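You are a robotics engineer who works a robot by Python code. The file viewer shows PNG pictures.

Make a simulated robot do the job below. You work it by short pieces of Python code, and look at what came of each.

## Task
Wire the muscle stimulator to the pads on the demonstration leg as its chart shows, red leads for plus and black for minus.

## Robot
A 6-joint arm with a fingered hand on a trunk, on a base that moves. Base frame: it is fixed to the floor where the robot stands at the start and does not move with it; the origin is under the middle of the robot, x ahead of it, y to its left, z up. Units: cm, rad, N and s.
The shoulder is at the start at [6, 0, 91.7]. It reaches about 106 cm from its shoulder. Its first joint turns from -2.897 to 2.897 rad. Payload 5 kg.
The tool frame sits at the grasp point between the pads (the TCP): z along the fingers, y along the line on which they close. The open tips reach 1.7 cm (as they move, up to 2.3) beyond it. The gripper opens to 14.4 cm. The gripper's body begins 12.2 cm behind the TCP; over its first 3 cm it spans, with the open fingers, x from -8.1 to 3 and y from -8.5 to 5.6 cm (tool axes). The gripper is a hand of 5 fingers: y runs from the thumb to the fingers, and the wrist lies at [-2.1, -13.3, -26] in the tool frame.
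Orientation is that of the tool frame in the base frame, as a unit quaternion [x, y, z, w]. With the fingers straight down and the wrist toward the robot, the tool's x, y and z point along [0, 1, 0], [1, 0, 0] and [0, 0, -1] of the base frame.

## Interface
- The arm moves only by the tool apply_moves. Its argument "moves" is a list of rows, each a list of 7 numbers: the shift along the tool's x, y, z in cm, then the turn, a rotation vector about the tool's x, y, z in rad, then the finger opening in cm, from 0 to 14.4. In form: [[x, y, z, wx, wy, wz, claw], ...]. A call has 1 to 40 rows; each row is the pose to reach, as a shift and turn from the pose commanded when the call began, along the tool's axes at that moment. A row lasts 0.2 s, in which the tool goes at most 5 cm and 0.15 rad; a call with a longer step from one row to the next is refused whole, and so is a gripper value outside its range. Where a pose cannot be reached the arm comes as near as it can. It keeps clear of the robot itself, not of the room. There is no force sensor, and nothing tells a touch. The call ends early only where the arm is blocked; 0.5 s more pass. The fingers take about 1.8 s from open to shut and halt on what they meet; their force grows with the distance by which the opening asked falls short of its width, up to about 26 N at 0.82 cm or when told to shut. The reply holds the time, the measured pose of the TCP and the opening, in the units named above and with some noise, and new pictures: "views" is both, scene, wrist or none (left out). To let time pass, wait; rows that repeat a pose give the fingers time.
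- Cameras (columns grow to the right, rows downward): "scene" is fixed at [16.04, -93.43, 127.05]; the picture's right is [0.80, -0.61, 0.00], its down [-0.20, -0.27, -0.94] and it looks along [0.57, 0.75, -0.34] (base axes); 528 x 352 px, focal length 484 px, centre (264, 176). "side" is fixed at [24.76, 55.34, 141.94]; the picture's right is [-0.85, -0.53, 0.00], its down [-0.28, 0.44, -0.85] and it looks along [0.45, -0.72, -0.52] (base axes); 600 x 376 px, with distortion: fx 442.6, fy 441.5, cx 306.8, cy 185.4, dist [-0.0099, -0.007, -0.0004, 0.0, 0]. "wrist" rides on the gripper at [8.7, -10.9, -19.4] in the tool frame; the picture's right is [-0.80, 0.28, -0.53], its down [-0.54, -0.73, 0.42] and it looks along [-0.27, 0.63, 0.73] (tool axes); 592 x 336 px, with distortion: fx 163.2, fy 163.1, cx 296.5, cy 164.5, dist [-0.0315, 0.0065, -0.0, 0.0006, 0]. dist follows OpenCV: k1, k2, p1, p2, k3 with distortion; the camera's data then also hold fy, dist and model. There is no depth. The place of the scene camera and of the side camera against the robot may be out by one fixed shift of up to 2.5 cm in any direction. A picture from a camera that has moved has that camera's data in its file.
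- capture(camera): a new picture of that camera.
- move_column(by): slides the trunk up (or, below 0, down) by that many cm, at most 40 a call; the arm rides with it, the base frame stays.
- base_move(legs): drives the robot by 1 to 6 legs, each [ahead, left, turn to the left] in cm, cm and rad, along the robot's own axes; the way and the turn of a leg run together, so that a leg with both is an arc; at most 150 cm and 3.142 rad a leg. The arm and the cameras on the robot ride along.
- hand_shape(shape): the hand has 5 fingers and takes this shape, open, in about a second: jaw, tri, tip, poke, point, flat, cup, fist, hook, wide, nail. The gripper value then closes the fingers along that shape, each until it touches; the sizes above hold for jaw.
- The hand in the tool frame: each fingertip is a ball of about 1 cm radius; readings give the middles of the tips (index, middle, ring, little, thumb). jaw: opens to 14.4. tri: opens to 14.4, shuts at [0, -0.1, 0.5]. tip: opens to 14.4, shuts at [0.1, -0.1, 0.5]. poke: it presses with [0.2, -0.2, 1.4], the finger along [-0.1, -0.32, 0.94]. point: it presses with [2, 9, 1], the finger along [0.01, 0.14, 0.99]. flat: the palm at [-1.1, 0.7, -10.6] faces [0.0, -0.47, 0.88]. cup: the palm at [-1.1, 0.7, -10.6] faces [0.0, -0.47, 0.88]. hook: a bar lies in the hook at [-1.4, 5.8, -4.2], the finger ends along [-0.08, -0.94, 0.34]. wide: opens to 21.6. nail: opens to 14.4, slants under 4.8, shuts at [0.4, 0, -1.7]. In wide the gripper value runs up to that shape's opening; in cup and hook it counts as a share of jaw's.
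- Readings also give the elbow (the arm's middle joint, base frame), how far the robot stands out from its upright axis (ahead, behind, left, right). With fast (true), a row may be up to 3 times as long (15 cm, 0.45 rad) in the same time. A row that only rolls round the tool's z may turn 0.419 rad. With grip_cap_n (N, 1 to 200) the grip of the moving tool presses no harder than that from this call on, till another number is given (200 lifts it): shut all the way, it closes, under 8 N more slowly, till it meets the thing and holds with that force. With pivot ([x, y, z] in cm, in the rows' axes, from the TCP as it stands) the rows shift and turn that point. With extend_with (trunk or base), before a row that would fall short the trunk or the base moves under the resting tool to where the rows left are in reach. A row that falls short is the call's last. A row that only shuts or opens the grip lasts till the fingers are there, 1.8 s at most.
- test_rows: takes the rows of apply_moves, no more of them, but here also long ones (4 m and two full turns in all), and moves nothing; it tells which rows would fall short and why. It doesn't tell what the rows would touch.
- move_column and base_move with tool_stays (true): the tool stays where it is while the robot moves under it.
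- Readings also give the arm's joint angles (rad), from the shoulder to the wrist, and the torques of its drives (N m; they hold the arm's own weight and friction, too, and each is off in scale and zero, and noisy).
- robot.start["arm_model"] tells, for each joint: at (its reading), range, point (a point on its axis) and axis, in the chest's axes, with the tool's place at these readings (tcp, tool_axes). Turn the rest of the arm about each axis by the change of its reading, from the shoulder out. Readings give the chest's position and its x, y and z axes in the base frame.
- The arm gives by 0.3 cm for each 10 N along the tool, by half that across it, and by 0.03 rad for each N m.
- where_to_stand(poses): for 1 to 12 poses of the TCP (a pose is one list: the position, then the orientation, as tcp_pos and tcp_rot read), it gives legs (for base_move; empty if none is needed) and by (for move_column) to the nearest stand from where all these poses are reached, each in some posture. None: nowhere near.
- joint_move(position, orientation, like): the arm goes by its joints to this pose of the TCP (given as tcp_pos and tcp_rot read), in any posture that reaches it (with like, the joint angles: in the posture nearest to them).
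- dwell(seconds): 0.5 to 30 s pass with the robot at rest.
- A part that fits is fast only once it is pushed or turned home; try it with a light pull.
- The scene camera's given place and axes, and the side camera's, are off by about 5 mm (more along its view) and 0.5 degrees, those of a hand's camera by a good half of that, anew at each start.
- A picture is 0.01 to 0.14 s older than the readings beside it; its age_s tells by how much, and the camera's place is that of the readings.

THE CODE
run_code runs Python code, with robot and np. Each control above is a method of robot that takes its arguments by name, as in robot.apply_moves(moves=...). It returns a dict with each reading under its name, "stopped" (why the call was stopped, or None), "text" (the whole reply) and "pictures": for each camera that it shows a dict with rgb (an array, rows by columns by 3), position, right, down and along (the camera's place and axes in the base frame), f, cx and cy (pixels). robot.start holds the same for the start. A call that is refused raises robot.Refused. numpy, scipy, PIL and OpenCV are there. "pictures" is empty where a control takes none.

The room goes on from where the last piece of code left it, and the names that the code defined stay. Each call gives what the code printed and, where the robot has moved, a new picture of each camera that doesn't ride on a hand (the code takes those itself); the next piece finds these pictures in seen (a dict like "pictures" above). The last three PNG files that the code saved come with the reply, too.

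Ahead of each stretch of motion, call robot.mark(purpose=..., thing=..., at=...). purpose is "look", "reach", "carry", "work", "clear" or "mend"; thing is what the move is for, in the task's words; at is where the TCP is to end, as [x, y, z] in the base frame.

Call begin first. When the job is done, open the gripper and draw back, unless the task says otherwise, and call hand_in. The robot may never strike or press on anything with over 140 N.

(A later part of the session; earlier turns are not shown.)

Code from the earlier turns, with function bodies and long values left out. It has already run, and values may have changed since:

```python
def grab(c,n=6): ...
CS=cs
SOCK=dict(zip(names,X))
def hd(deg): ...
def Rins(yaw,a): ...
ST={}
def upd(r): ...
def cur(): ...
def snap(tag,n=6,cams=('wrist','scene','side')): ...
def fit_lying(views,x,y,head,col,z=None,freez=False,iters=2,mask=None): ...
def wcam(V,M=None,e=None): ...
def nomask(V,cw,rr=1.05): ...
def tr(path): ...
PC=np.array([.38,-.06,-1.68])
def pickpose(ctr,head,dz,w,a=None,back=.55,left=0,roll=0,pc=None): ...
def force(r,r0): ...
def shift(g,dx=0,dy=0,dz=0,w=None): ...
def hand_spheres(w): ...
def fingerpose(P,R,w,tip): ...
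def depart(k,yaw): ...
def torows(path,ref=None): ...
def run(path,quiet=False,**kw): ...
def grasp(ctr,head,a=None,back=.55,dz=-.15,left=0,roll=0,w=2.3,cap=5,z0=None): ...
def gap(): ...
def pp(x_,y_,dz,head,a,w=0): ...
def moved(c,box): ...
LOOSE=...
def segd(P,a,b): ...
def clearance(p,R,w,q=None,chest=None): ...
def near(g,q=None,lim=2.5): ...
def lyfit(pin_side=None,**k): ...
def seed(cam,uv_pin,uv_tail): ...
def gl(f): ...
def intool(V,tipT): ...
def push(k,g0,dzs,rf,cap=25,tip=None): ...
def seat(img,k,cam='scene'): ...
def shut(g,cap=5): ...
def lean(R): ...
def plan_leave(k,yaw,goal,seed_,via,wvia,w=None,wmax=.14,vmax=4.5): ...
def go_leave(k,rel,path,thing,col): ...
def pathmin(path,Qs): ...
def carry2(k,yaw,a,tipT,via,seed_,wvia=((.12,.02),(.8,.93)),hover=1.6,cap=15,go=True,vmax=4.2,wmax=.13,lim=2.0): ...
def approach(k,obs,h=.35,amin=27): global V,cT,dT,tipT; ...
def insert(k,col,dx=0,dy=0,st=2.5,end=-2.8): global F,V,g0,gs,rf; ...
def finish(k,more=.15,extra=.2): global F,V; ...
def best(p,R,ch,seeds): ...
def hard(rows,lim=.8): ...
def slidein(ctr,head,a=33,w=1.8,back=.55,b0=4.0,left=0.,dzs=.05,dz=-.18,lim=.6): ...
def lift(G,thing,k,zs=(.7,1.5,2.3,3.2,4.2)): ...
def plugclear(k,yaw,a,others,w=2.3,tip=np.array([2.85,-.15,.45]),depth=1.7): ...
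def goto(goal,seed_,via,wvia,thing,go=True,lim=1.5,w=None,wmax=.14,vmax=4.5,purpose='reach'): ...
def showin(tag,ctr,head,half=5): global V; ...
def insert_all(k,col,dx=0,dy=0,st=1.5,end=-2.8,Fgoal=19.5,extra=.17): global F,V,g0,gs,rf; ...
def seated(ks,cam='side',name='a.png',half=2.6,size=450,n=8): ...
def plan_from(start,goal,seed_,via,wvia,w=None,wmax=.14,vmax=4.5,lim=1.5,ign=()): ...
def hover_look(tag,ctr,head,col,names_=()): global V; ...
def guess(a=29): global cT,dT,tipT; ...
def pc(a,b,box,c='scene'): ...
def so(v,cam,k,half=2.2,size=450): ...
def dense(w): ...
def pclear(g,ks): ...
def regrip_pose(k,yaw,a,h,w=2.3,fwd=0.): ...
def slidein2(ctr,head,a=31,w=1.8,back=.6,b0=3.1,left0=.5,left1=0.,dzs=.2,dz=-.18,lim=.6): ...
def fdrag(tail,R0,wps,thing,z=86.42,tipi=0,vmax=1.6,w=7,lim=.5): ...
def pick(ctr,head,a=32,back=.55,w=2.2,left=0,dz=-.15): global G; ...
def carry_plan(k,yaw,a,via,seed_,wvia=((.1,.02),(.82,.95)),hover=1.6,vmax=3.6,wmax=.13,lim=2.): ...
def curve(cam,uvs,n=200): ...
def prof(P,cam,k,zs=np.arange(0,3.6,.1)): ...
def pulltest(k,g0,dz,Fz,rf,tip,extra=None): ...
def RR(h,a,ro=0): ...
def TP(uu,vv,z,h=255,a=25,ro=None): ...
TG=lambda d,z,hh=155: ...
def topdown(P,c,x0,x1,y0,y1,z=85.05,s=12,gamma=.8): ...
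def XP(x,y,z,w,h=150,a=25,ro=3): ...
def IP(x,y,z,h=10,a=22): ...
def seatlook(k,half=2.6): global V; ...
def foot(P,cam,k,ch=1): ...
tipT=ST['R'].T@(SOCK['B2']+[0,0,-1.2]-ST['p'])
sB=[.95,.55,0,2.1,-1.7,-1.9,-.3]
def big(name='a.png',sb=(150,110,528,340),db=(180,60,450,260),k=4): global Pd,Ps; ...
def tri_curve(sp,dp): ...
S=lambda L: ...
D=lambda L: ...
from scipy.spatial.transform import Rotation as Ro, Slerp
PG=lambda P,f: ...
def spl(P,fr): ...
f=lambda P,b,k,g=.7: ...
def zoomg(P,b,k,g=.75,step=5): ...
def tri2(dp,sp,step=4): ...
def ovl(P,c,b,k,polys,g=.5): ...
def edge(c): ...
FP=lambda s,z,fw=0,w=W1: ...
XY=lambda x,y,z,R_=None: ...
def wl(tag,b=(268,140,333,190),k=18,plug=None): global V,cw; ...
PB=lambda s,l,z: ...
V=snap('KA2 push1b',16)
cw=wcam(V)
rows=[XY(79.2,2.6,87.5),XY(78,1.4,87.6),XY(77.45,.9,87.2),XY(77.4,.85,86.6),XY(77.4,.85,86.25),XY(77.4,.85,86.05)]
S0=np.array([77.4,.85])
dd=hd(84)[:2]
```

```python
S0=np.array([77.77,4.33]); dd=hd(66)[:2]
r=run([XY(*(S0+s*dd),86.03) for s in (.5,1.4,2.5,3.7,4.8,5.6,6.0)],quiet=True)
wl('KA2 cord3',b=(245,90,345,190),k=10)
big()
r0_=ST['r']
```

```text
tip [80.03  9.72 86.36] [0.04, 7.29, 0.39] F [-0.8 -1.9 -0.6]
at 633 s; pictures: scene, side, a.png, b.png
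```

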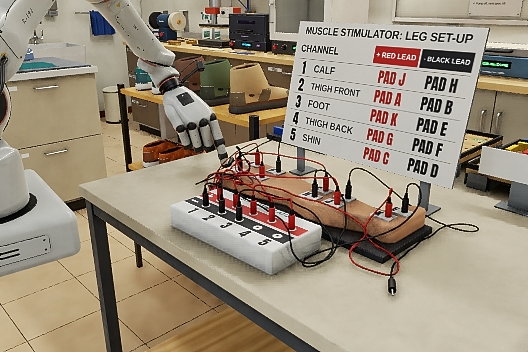

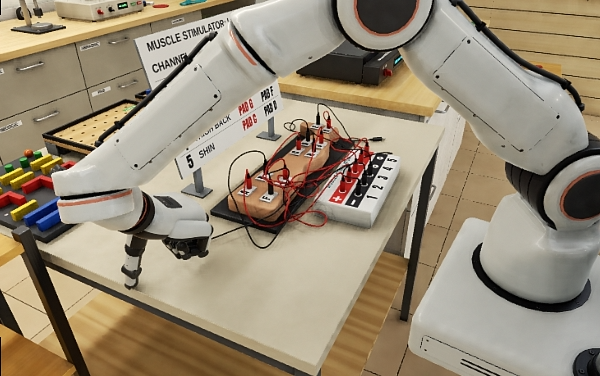

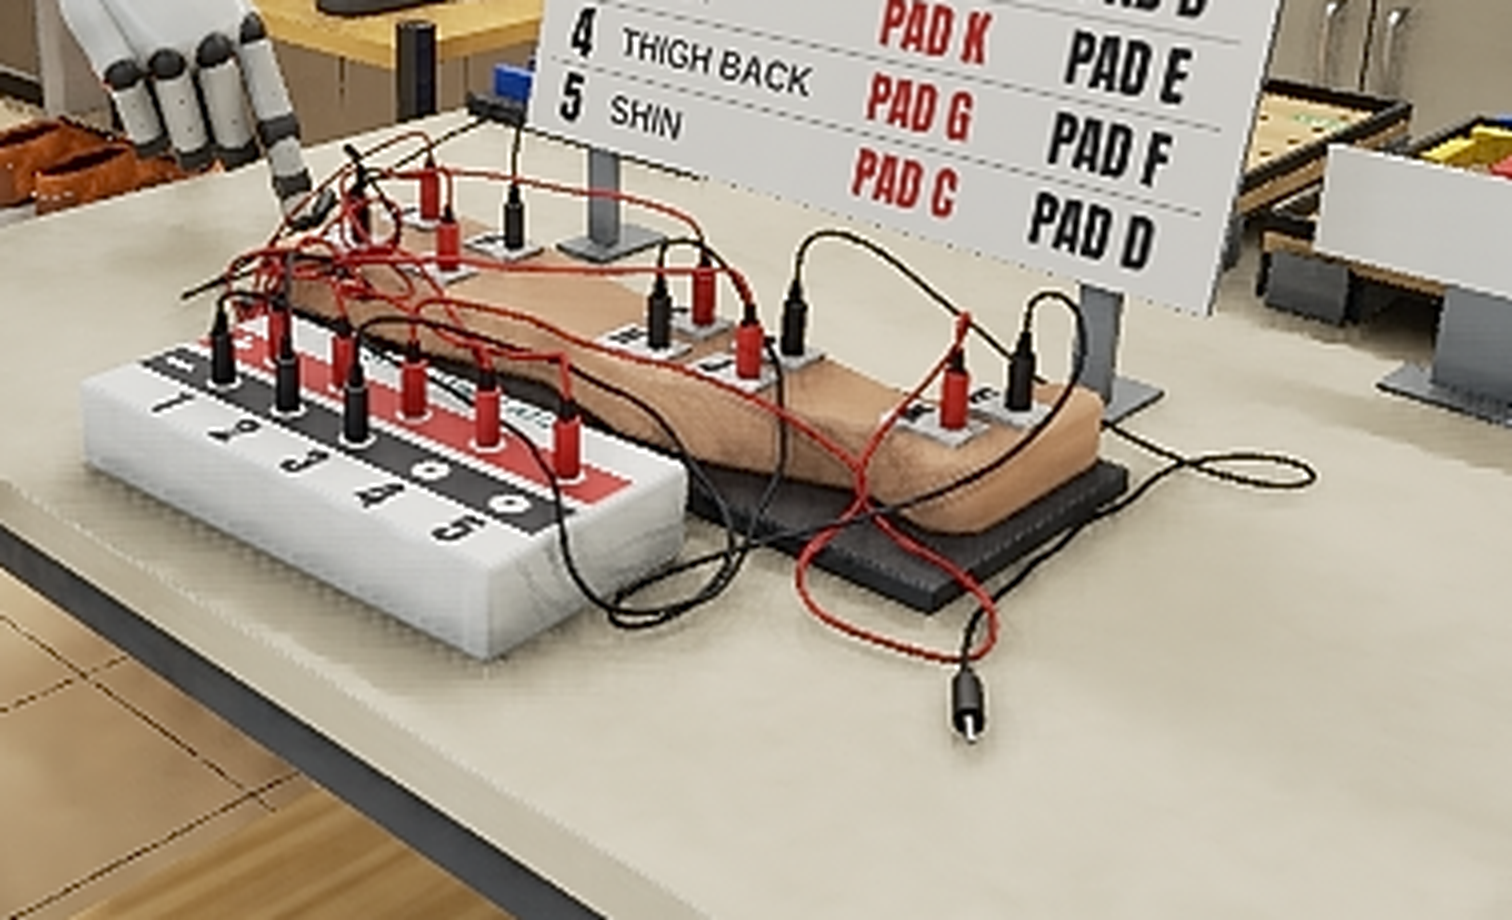

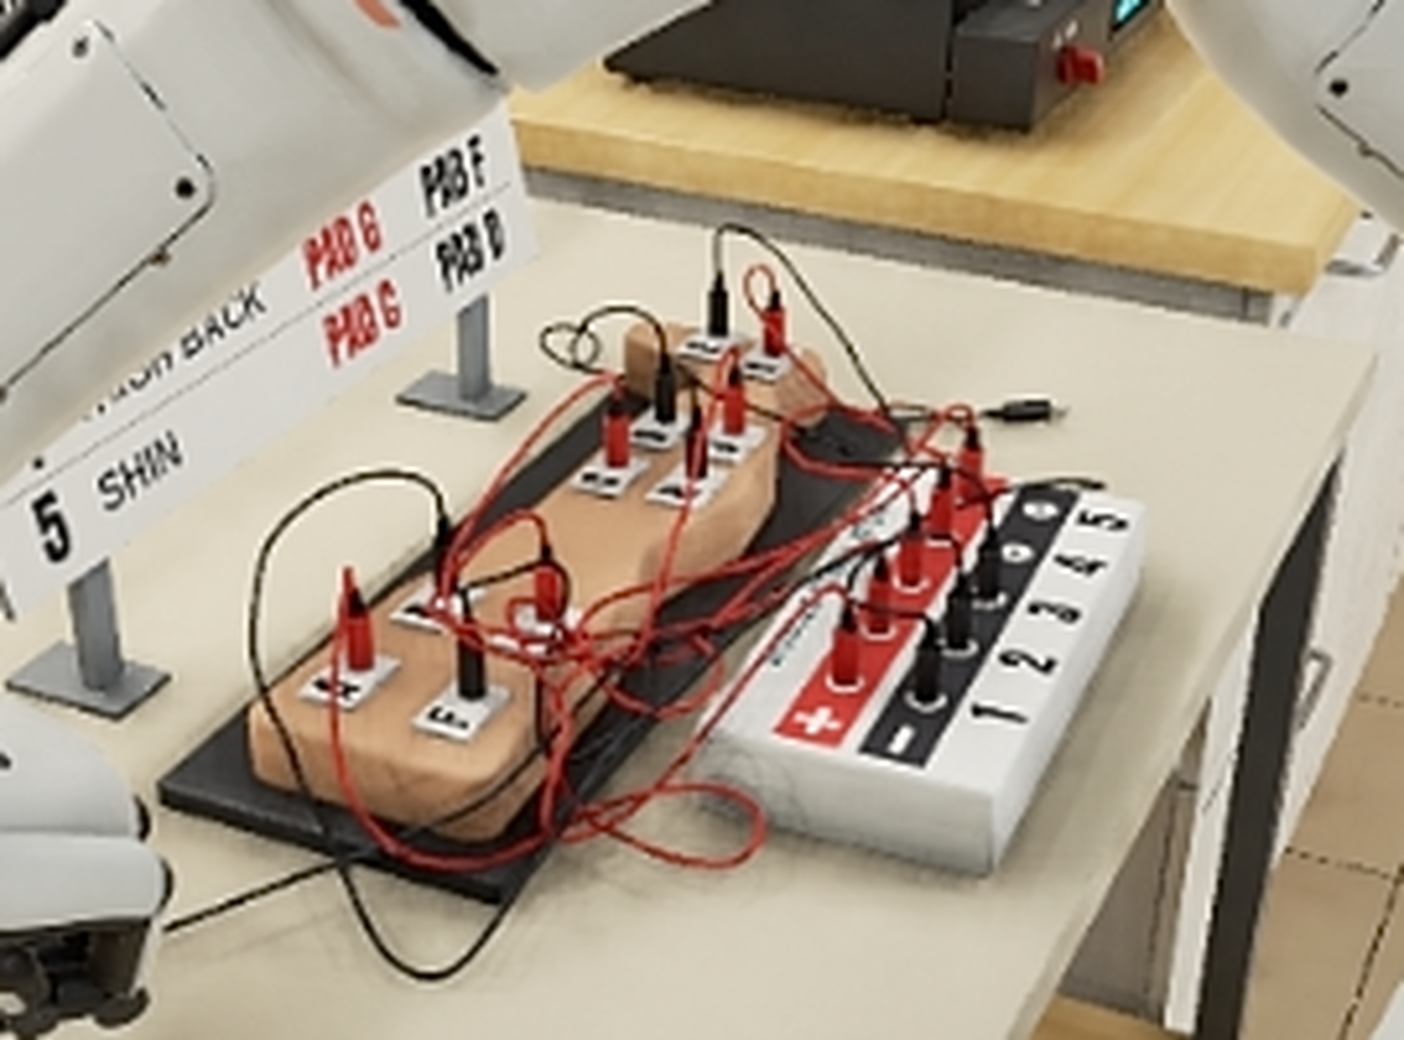

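```python
ovl(V['wrist'],cw,(240,80,360,200),9,edge(cw),.65).save('a.png')
print(fit_lying([(V['wrist'],cw)],82.5,11,25,'k',iters=3,mask=nomask(V,cw)))
sP=[-.4,.6,0,2.0,-1.7,.8,2.9]; sM=[-.4,.6,0,2.0,1.5,-.7,.4]
for ch in (ST['chest'],(np.array([17,-17,111.8]),0.),(np.array([17,-28,111.8]),0.)):
    print(ch[0])
    for hh in (15,30,45,60):
        g_=pickpose([80.5,9.5,85.5],hh,-.17,2.2,a=30); print(' pick',hh,best(g_[0],g_[1],ch,[sP,sM]),{k:round(v_[0],1) for k,v_ in clearance(*g_,None,ch).items() if v_[0]<1.5 and k not in('table','KA2')})
```

```text
(array([82.263, 10.367, 85.509]), np.float64(18.334620061514027), np.float64(0.25263022892095993))
[ 16.81  -5.58 111.68]
 pick 15 [[-0.54, 0.57, 0.0, 2.04, -1.58, 0.92, 2.91], [-0.54, 0.57, 0.0, 2.04, 2.04, -0.92, 0.26]] {}
 pick 30 [[-0.46, 0.51, 0.0, 2.16, -1.88, 0.72, 3.05], [-0.46, 0.51, 0.0, 2.16, 1.63, -0.72, 0.28]] {'arcA': np.float64(1.3), 'arcB': np.float64(1.4)}
 pick 45 [[-0.35, 0.47, 0.0, 2.24, -2.33, 0.56, 3.27], [-0.35, 0.47, 0.0, 2.24, 1.1, -0.56, 0.41]] {'plate': np.float64(1.1), 'leg': np.float64(1.3), 'arcA': np.float64(-0.3), 'arcB': np.float64(0.5)}
 pick 60 [[-0.22, 0.46, 0.0, 2.26, -2.95, 0.45, 3.62], [-0.22, 0.46, 0.0, 2.26, 0.42, -0.45, 0.71]] {'plate': np.float64(0.1), 'leg': np.float64(-0.2), 'arcA': np.float64(-0.2), 'arcB': np.float64(-0.9)}
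[ 17.  -17.  111.8]
 pick 15 [[-0.73, 0.69, 0.0, 1.81, -1.41, 1.08, 2.78], [-0.73, 0.69, 0.0, 1.81, 2.31, -1.08, 0.21]] {}
 pick 30 [[-0.68, 0.61, 0.0, 1.97, -1.62, 0.85, 2.87], [-0.68, 0.61, 0.0, 1.97, 1.96, -0.85, 0.17]] {'arcA': np.float64(1.3), 'arcB': np.float64(1.4)}
 pick 45 [[-0.59, 0.55, 0.0, 2.08, -1.94, 0.64, 3.02], [-0.59, 0.55, 0.0, 2.08, 1.53, -0.64, 0.21]] {'plate': np.float64(1.1), 'leg': np.float64(1.3), 'arcA': np.float64(-0.3), 'arcB': np.float64(0.5)}
 pick 60 [[-0.48, 0.52, 0.0, 2.14, -2.42, 0.47, 3.29], [-0.48, 0.52, 0.0, 2.14, 0.96, -0.47, 0.39]] {'plate': np.float64(0.1), 'leg': np.float64(-0.2), 'arcA': np.float64(-0.2), 'arcB': np.float64(-0.9)}
[ 17.  -28.  111.8]
 pick 15 [[-0.86, 0.85, 0.0, 1.5, -1.32, 1.26, 2.62], [-0.86, 0.85, 0.0, 1.5, 2.52, -1.26, 0.17]] {}
 pick 30 [[-0.83, 0.75, 0.0, 1.7, -1.44, 0.99, 2.68], [-0.83, 0.75, 0.0, 1.7, 2.23, -0.99, 0.07]] {'arcA': np.float64(1.3), 'arcB': np.float64(1.4)}
 pick 45 [[-0.77, 0.67, 0.0, 1.84, -1.65, 0.75, 2.78], [-0.77, 0.67, 0.0, 1.84, 1.88, -0.75, 0.03]] {'plate': np.float64(1.1), 'leg': np.float64(1.3), 'arcA': np.float64(-0.3), 'arcB': np.float64(0.5)}
 pick 60 [[-0.68, 0.63, 0.0, 1.94, -1.97, 0.52, 2.96], [-0.68, 0.63, 0.0, 1.94, 1.43, -0.52, 0.08]] {'plate': np.float64(0.1), 'leg': np.float64(-0.2), 'arcA': np.float64(-0.2), 'arcB': np.float64(-0.9)}
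at 633 s; pictures: a.png
```

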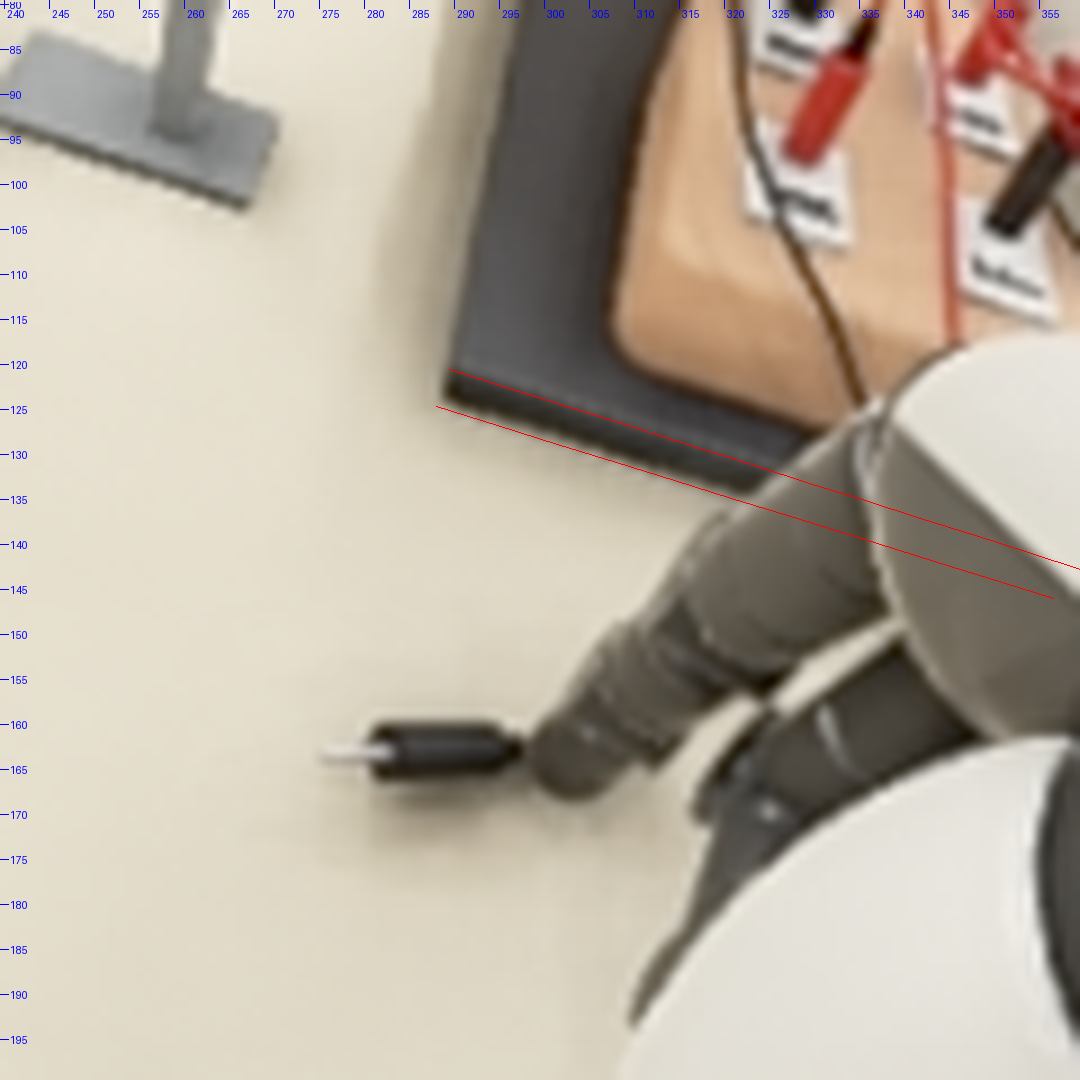

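```python
Pd=grab('side',24); Ps=grab('scene',24)
zoomg(Pd,(240,145,360,250),14,.7).save('a.png')
zoomg(Ps,(190,135,290,210),16,.75).save('b.png')
V=snap('KA2 taut',16); cw=wcam(V)
zoomg(V['wrist'],(310,50,430,150),12,.7).save('c.png')
```

```text
at 633 s; pictures: a.png, b.png, c.png
```

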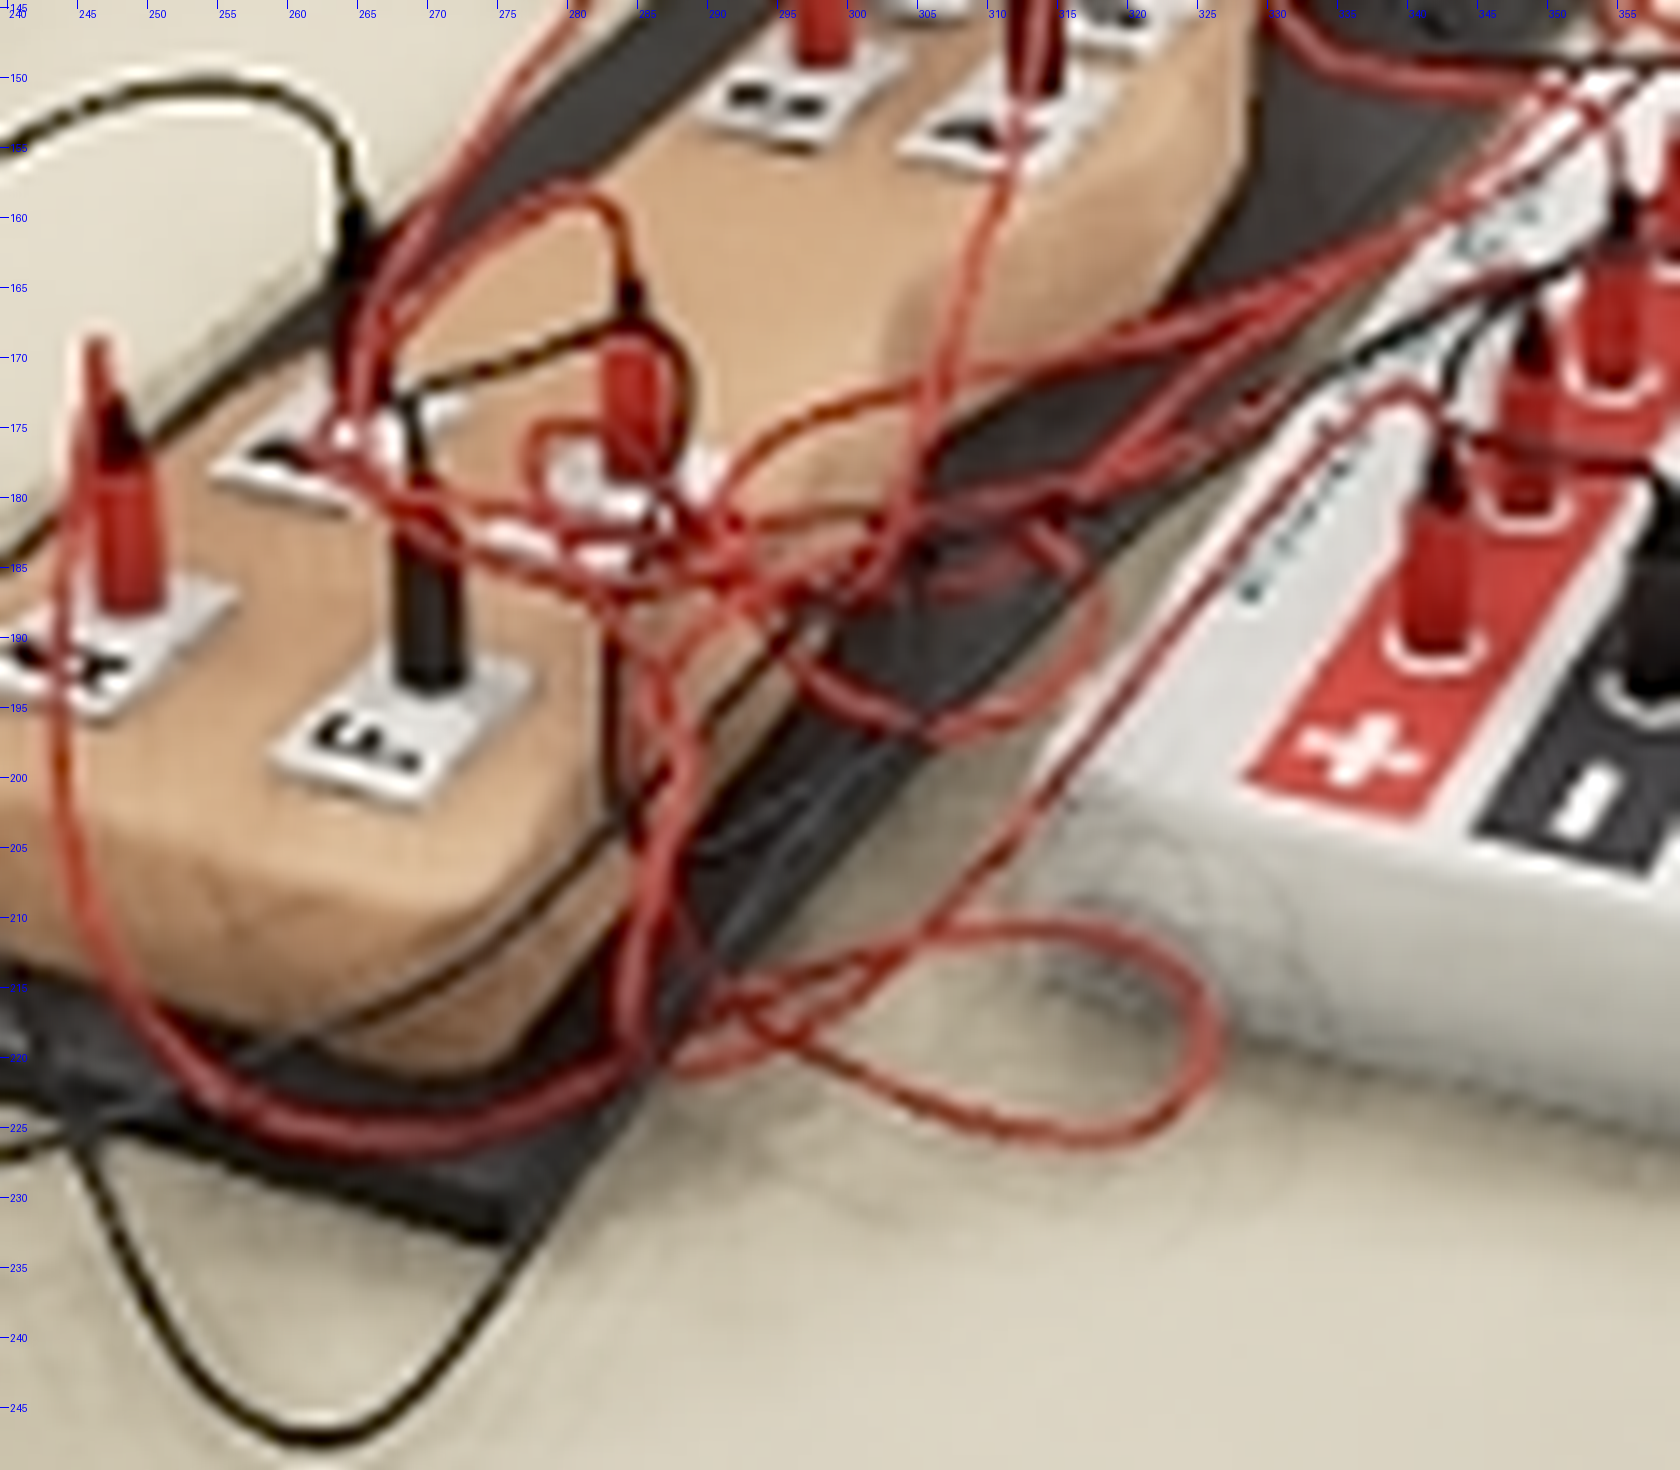

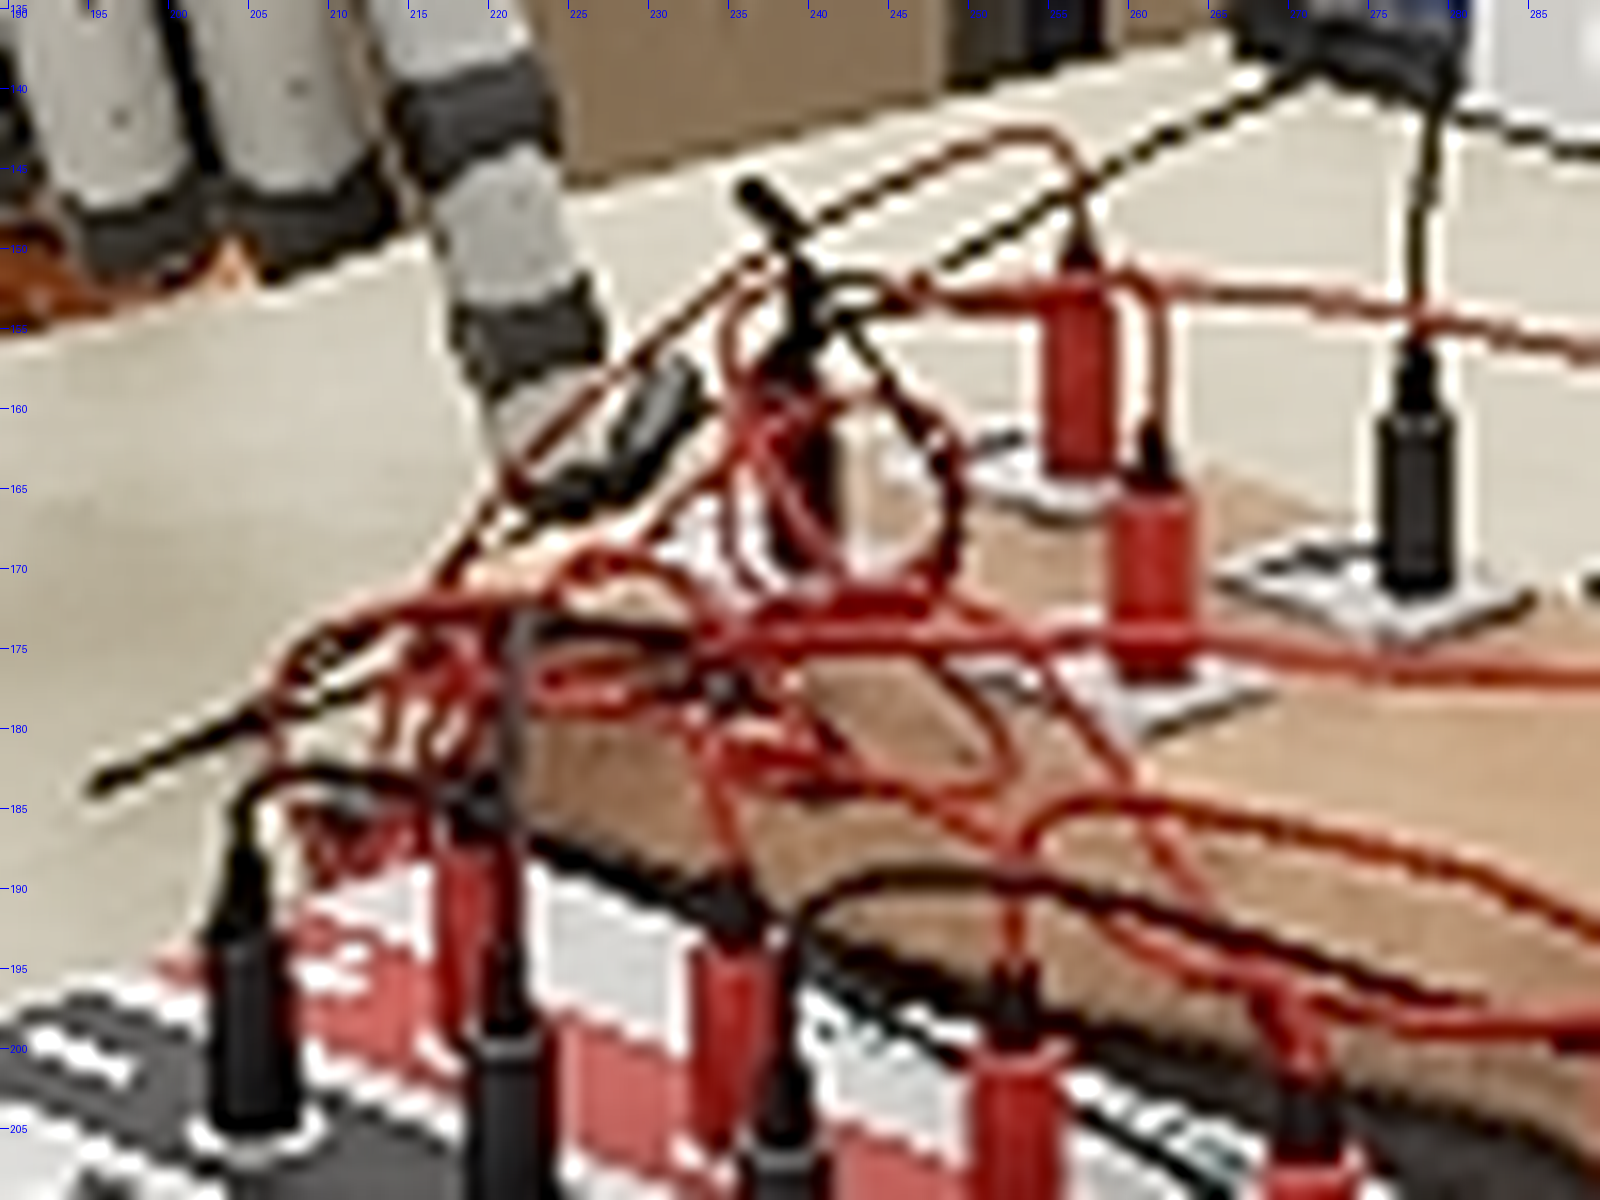

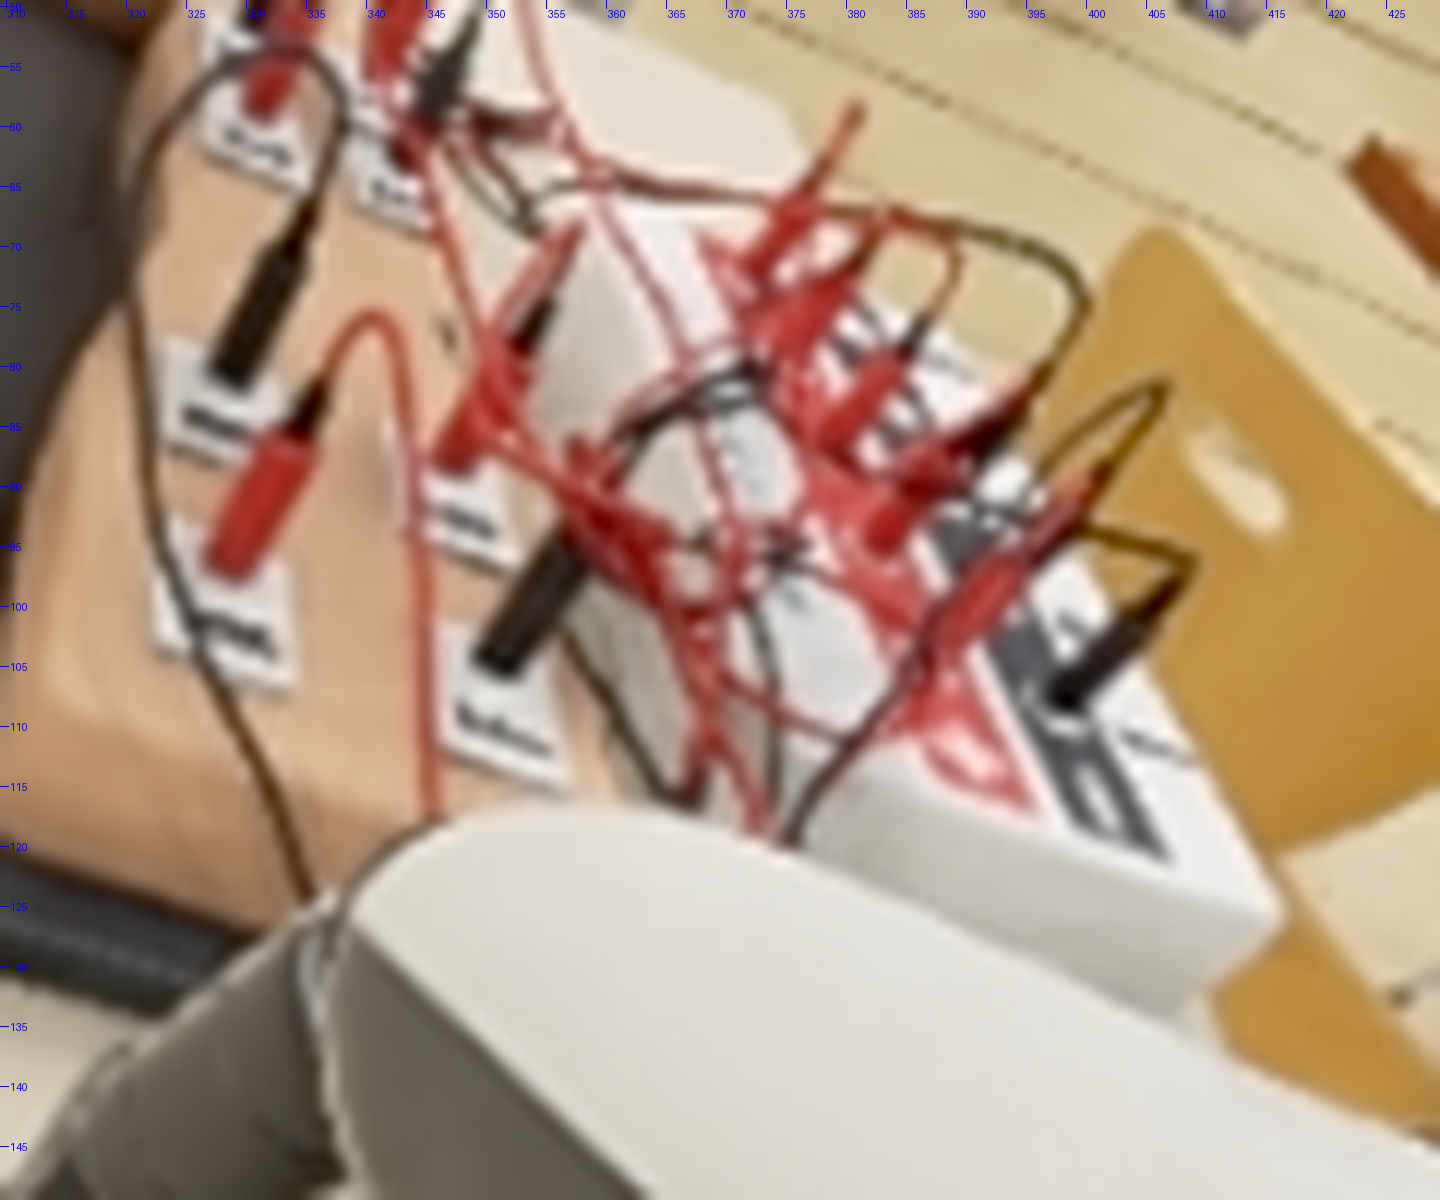

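```python
S1=S0+6.0*dd; bk=np.array([-.5,-.6])
rows=[XY(*(S1+s*bk),86.03) for s in (.5,1.2,1.9,2.3)]+[XY(*(S1+2.4*bk),z) for z in (86.3,86.6,87.0,88.0,89.3)]
r=run(rows,quiet=True)
V=snap('KA2 free',8); cw=wcam(V)
ovl(V['wrist'],cw,(240,100,360,220),9,edge(cw),.65).save('a.png')
Pd=grab('side',8); zoomg(Pd,(160,170,340,280),8).save('b.png')
```

```text
at 635 s; pictures: scene, side, a.png, b.png
```

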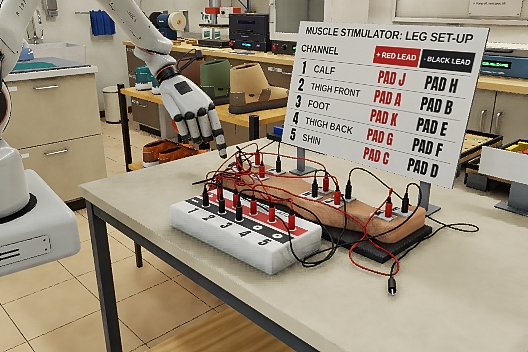

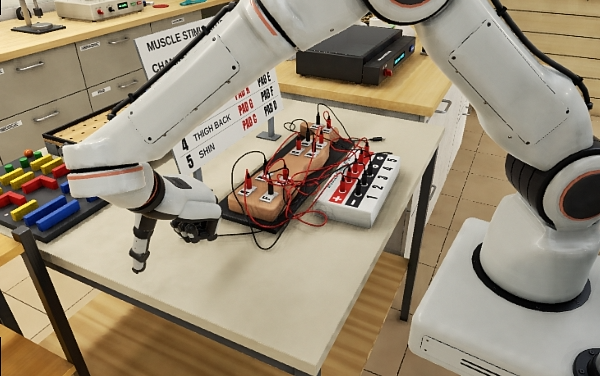

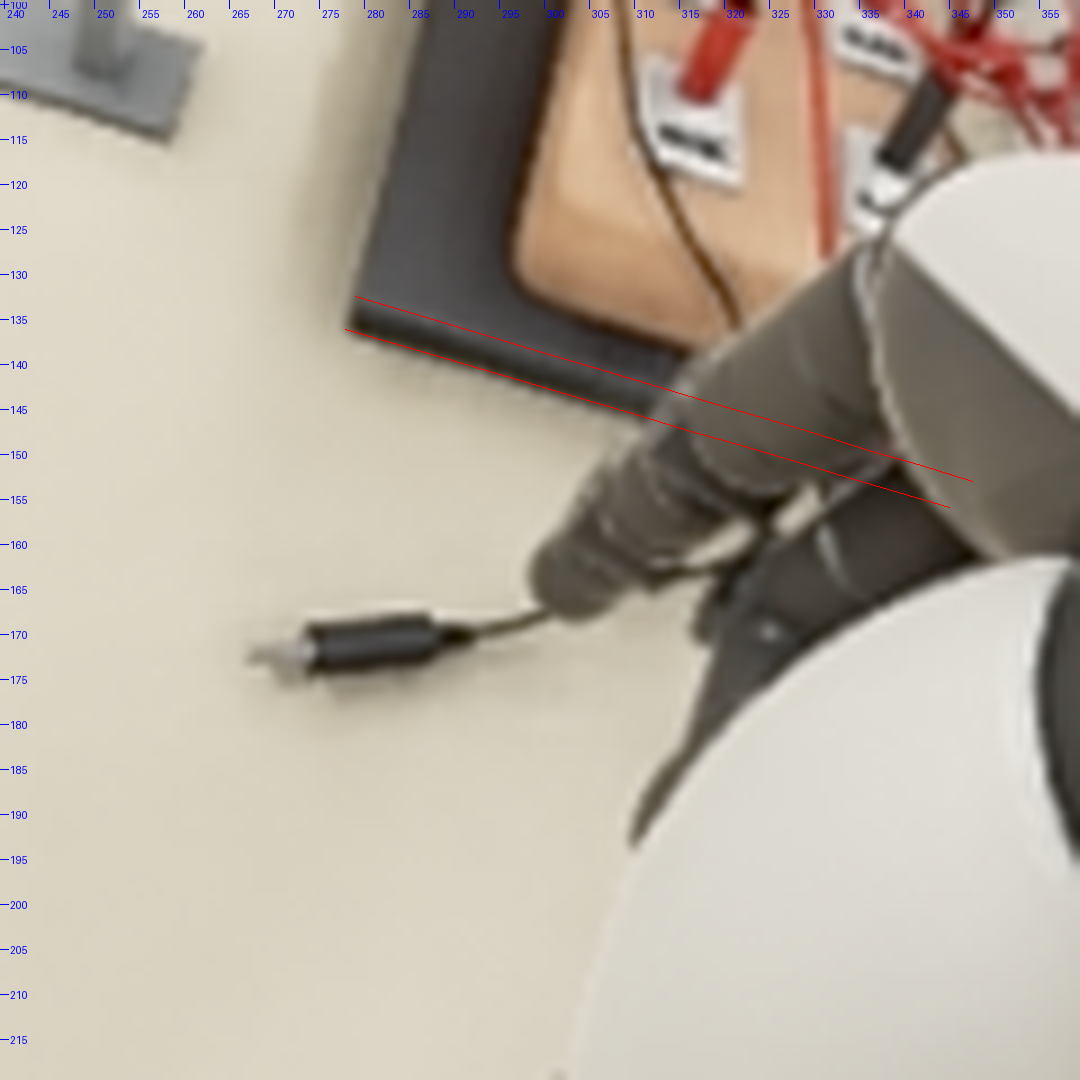

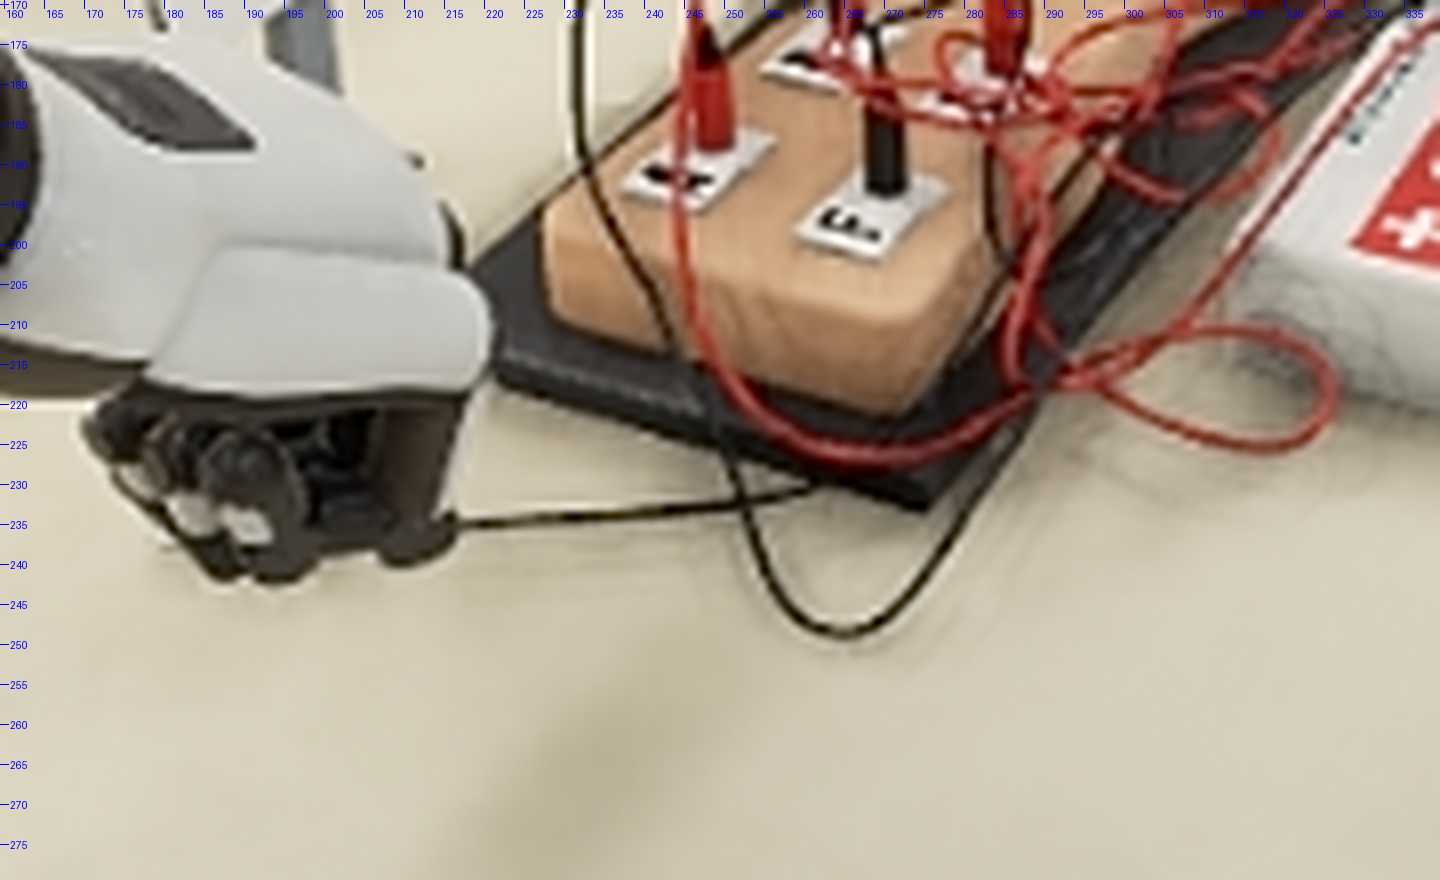

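```python
c2,h2=seed(cw,(267,172.6),(292,170)); print(c2,h2)
fit=fit_lying([(V['wrist'],cw)],c2[0],c2[1],h2,'k',iters=3,mask=nomask(V,cw)); print(fit)
ctr,head=fit[0],fit[1]; LOOSE['KA2']=(ctr,head)
print(fit_lying([(Pd,CS['side']),(grab('scene',8),CS['scene'])],69.5,-53.3,227,'k',iters=3))
for ch in (ST['chest'],(np.array([17,-20,111.8]),0.),(np.array([17,-28,111.8]),0.)):
    print(ch[0])
    for aa in (28,31):
        g_=pickpose(ctr,head,-.17,2.2,a=aa); print(' pick',aa,best(g_[0],g_[1],ch,[sP]),{k:round(v_[0],1) for k,v_ in clearance(*g_,None,ch).items() if v_[0]<2 and k not in('table','KA2')})
    for k_,yw in (('B4',33),('B5',42)):
        for aa in (23,27):
            Ri=Rins(yw,aa); print(' ',k_,aa,best(SOCK[k_]+[0,0,1.6]-Ri@tipT,Ri,ch,[sB]),best(SOCK[k_]+[0,0,8]-Ri@tipT,Ri,ch,[sB]))
```

```text
[81.805  9.059] 30.630882808966366
(array([81.743,  9.135, 85.509]), np.float64(29.78583628276327), np.float64(0.16415688004418574))
(array([ 69.423, -53.302,  85.509]), np.float64(220.32664168861638), np.float64(0.1800972828671417))
[ 16.82  -5.57 111.68]
 pick 28 [[-0.45, 0.52, 0.0, 2.11, -1.79, 0.71, 2.93]] {'plate': np.float64(1.8), 'arcA': np.float64(1.1), 'arcB': np.float64(1.6)}
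 pick 31 [[-0.44, 0.52, 0.0, 2.14, -1.91, 0.71, 3.07]] {'plate': np.float64(1.7), 'arcA': np.float64(0.9), 'arcB': np.float64(1.5)}
  B4 23 [[1.08, 0.73, 0.0, 1.73, -1.62, -2.18, -0.08]] [[1.08, 0.61, 0.0, 1.74, -1.51, -2.31, 0.08]]
  B4 27 [[1.06, 0.7, 0.0, 1.74, -1.67, -2.13, -0.05]] [[1.06, 0.58, 0.0, 1.74, -1.57, -2.26, 0.11]]
  B5 23 [[1.07, 0.89, 0.0, 1.42, -1.5, -2.49, 0.15]] [[1.07, 0.78, 0.0, 1.43, -1.34, -2.66, 0.36]]
  B5 27 [[1.05, 0.86, 0.0, 1.44, -1.57, -2.42, 0.15]] [[1.05, 0.75, 0.0, 1.44, -1.42, -2.59, 0.35]]
[ 17.  -20.  111.8]
 pick 28 [[-0.7, 0.66, 0.0, 1.85, -1.5, 0.89, 2.72]] {'plate': np.float64(1.8), 'arcA': np.float64(1.1), 'arcB': np.float64(1.6)}
 pick 31 [[-0.7, 0.66, 0.0, 1.89, -1.59, 0.87, 2.84]] {'plate': np.float64(1.7), 'arcA': np.float64(0.9), 'arcB': np.float64(1.5)}
  B4 23 [[0.93, 0.51, 0.0, 2.15, -1.66, -1.88, -0.34]] [[0.93, 0.36, 0.0, 2.16, -1.59, -2.01, -0.16]]
  B4 27 [[0.9, 0.47, 0.0, 2.15, -1.69, -1.84, -0.28]] [[0.9, 0.32, 0.0, 2.16, -1.63, -1.97, -0.1]]
  B5 23 [[0.93, 0.64, 0.0, 1.9, -1.68, -2.08, -0.2]] [[0.93, 0.51, 0.0, 1.91, -1.59, -2.22, -0.03]]
  B5 27 [[0.91, 0.61, 0.0, 1.91, -1.73, -2.04, -0.16]] [[0.91, 0.48, 0.0, 1.92, -1.63, -2.18, 0.01]]
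[ 17.  -28.  111.8]
 pick 28 [[-0.81, 0.77, 0.0, 1.65, -1.39, 1.0, 2.59]] {'plate': np.float64(1.8), 'arcA': np.float64(1.1), 'arcB': np.float64(1.6)}
 pick 31 [[-0.81, 0.76, 0.0, 1.68, -1.46, 0.98, 2.7]] {'plate': np.float64(1.7), 'arcA': np.float64(0.9), 'arcB': np.float64(1.5)}
  B4 23 [[0.8, 0.41, 0.0, 2.34, -1.6, -1.75, -0.44]] [[0.8, 0.23, 0.0, 2.35, -1.55, -1.87, -0.24]]
  B4 27 [[0.77, 0.37, 0.0, 2.34, -1.63, -1.7, -0.37]] [[0.77, 0.2, 0.0, 2.34, -1.59, -1.83, -0.17]]
  B5 23 [[0.82, 0.53, 0.0, 2.11, -1.68, -1.92, -0.31]] [[0.82, 0.38, 0.0, 2.12, -1.6, -2.06, -0.14]]
  B5 27 [[0.8, 0.5, 0.0, 2.11, -1.71, -1.88, -0.26]] [[0.8, 0.35, 0.0, 2.12, -1.64, -2.02, -0.09]]
at 635 s; pictures: none, as the robot has not moved
```

```python
robot.mark(purpose='reach',thing='free plug of the black lead from pad F',at=pickpose(ctr,head,-.17,2.2,a=31)[0].tolist())
prev_err=ST['p']-ST['cp']; pbefore=ST['p'].copy(); Rb=ST['R'].copy()
r=upd(robot.base_move(legs=[[.3,-22.3,0]],tool_stays=True)); print(r['text']); print(ST['p']-pbefore,Ro.from_matrix(ST['R']@Rb.T).as_rotvec().round(3),prev_err)
```

```text
t: 640.0
tcp_pos: [79.22, 15.77, 89.78]
tcp_rot: [0.991, -0.04, 0.13, -0.001]
opening: 12.61
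shape: nail
fingertips: [[-0.11, 7.28, 0.57], [-1.24, -0.58, -6.69], [-3.45, -1.05, -7.97], [-5.19, -1.09, -8.8], [0.0, -7.5, 0.48]]
joint angles: [-0.867, 1.178, 0.0, 0.653, -1.278, 2.124, 1.909]
joint torques: [-0.88, -41.83, 0.55, -12.06, -1.81, -0.27, -0.11]
elbow: [45.32, -1.96, 121.77]
trunk travel left (down, up): [-52.6, 6.4]
robot x, y, heading: [16.93, -28.14, 0.006]
stands out: [68.1, 31.9, 63.3, 31.9]
chest position: [17.15, -27.82, 111.64]
chest axes: [[1.0, 0.0017, -0.0013], [-0.0017, 1.0, -0.0021], [0.0013, 0.0021, 1.0]]
[ 0.02  0.07 -0.04] [ 0.     0.002 -0.002] [-0.307 -0.005 -0.139]
at 640 s; pictures: scene, side
```

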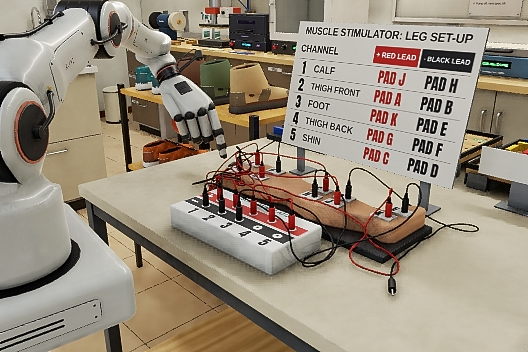

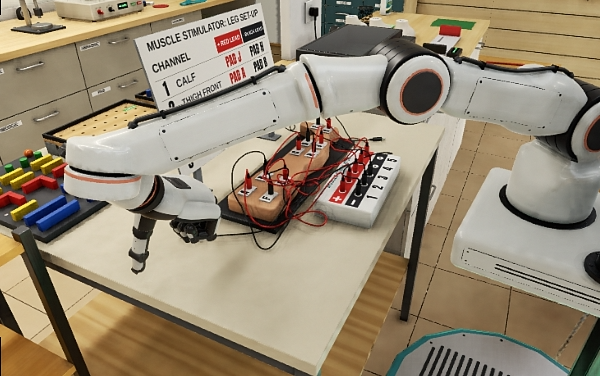

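```python
ST['cp']=ST['p']-prev_err
goal=pickpose(ctr,head,2.4,2.2,a=31)
p0_=cur()[0]+cur()[1]@PC; p1_=goal[0]+goal[1]@PC; print(p0_,p1_)
r=goto(goal,[-.81,.76,0,1.68,-1.46,.98,2.7],[(.5,tuple((p0_+p1_)/2+[0,0,.6]))],(),'free plug of the black lead from pad F',w=[(.1,11.5),(.85,2.2)],lim=1.0,wmax=.11,vmax=2.5)
if r: hover_look('KA2 hover3',ctr,head,'k')
```

```text
[79.463 15.811 91.641] [81.266  8.861 88.709]
rows 10 margin [1.96 0.89 0.64 1.43 0.76 0.35] q6 [2.1 1. ] qend [-0.81  0.7   0.    1.7  -1.43  1.    2.65]
  near: {'table': (1.7, 6, 5), 'plate': (3.18, 16, 9), 'leg': (2.84, 19, 9), 'arcA': (1.85, 14, 9), 'arcB': (1.91, 14, 9), 'KA2': (1.81, 0, 5)}
every row is in reach
t 642.5 tcp [81.48, 9.08, 86.91] err [-0.28  0.   -0.16] open 2.61 q [-0.81, 0.7, 0.0, 1.71, -1.44, 0.99, 2.66] tau2 -33.2 tips [0.44, 2.16, -1.52] [0.21, -2.48, -1.69]
wrist fit (array([81.373,  8.941, 85.509]), np.float64(27.58249443614313), np.float64(0.24965695411687314))
at 642 s; pictures: scene, side, b.png
```

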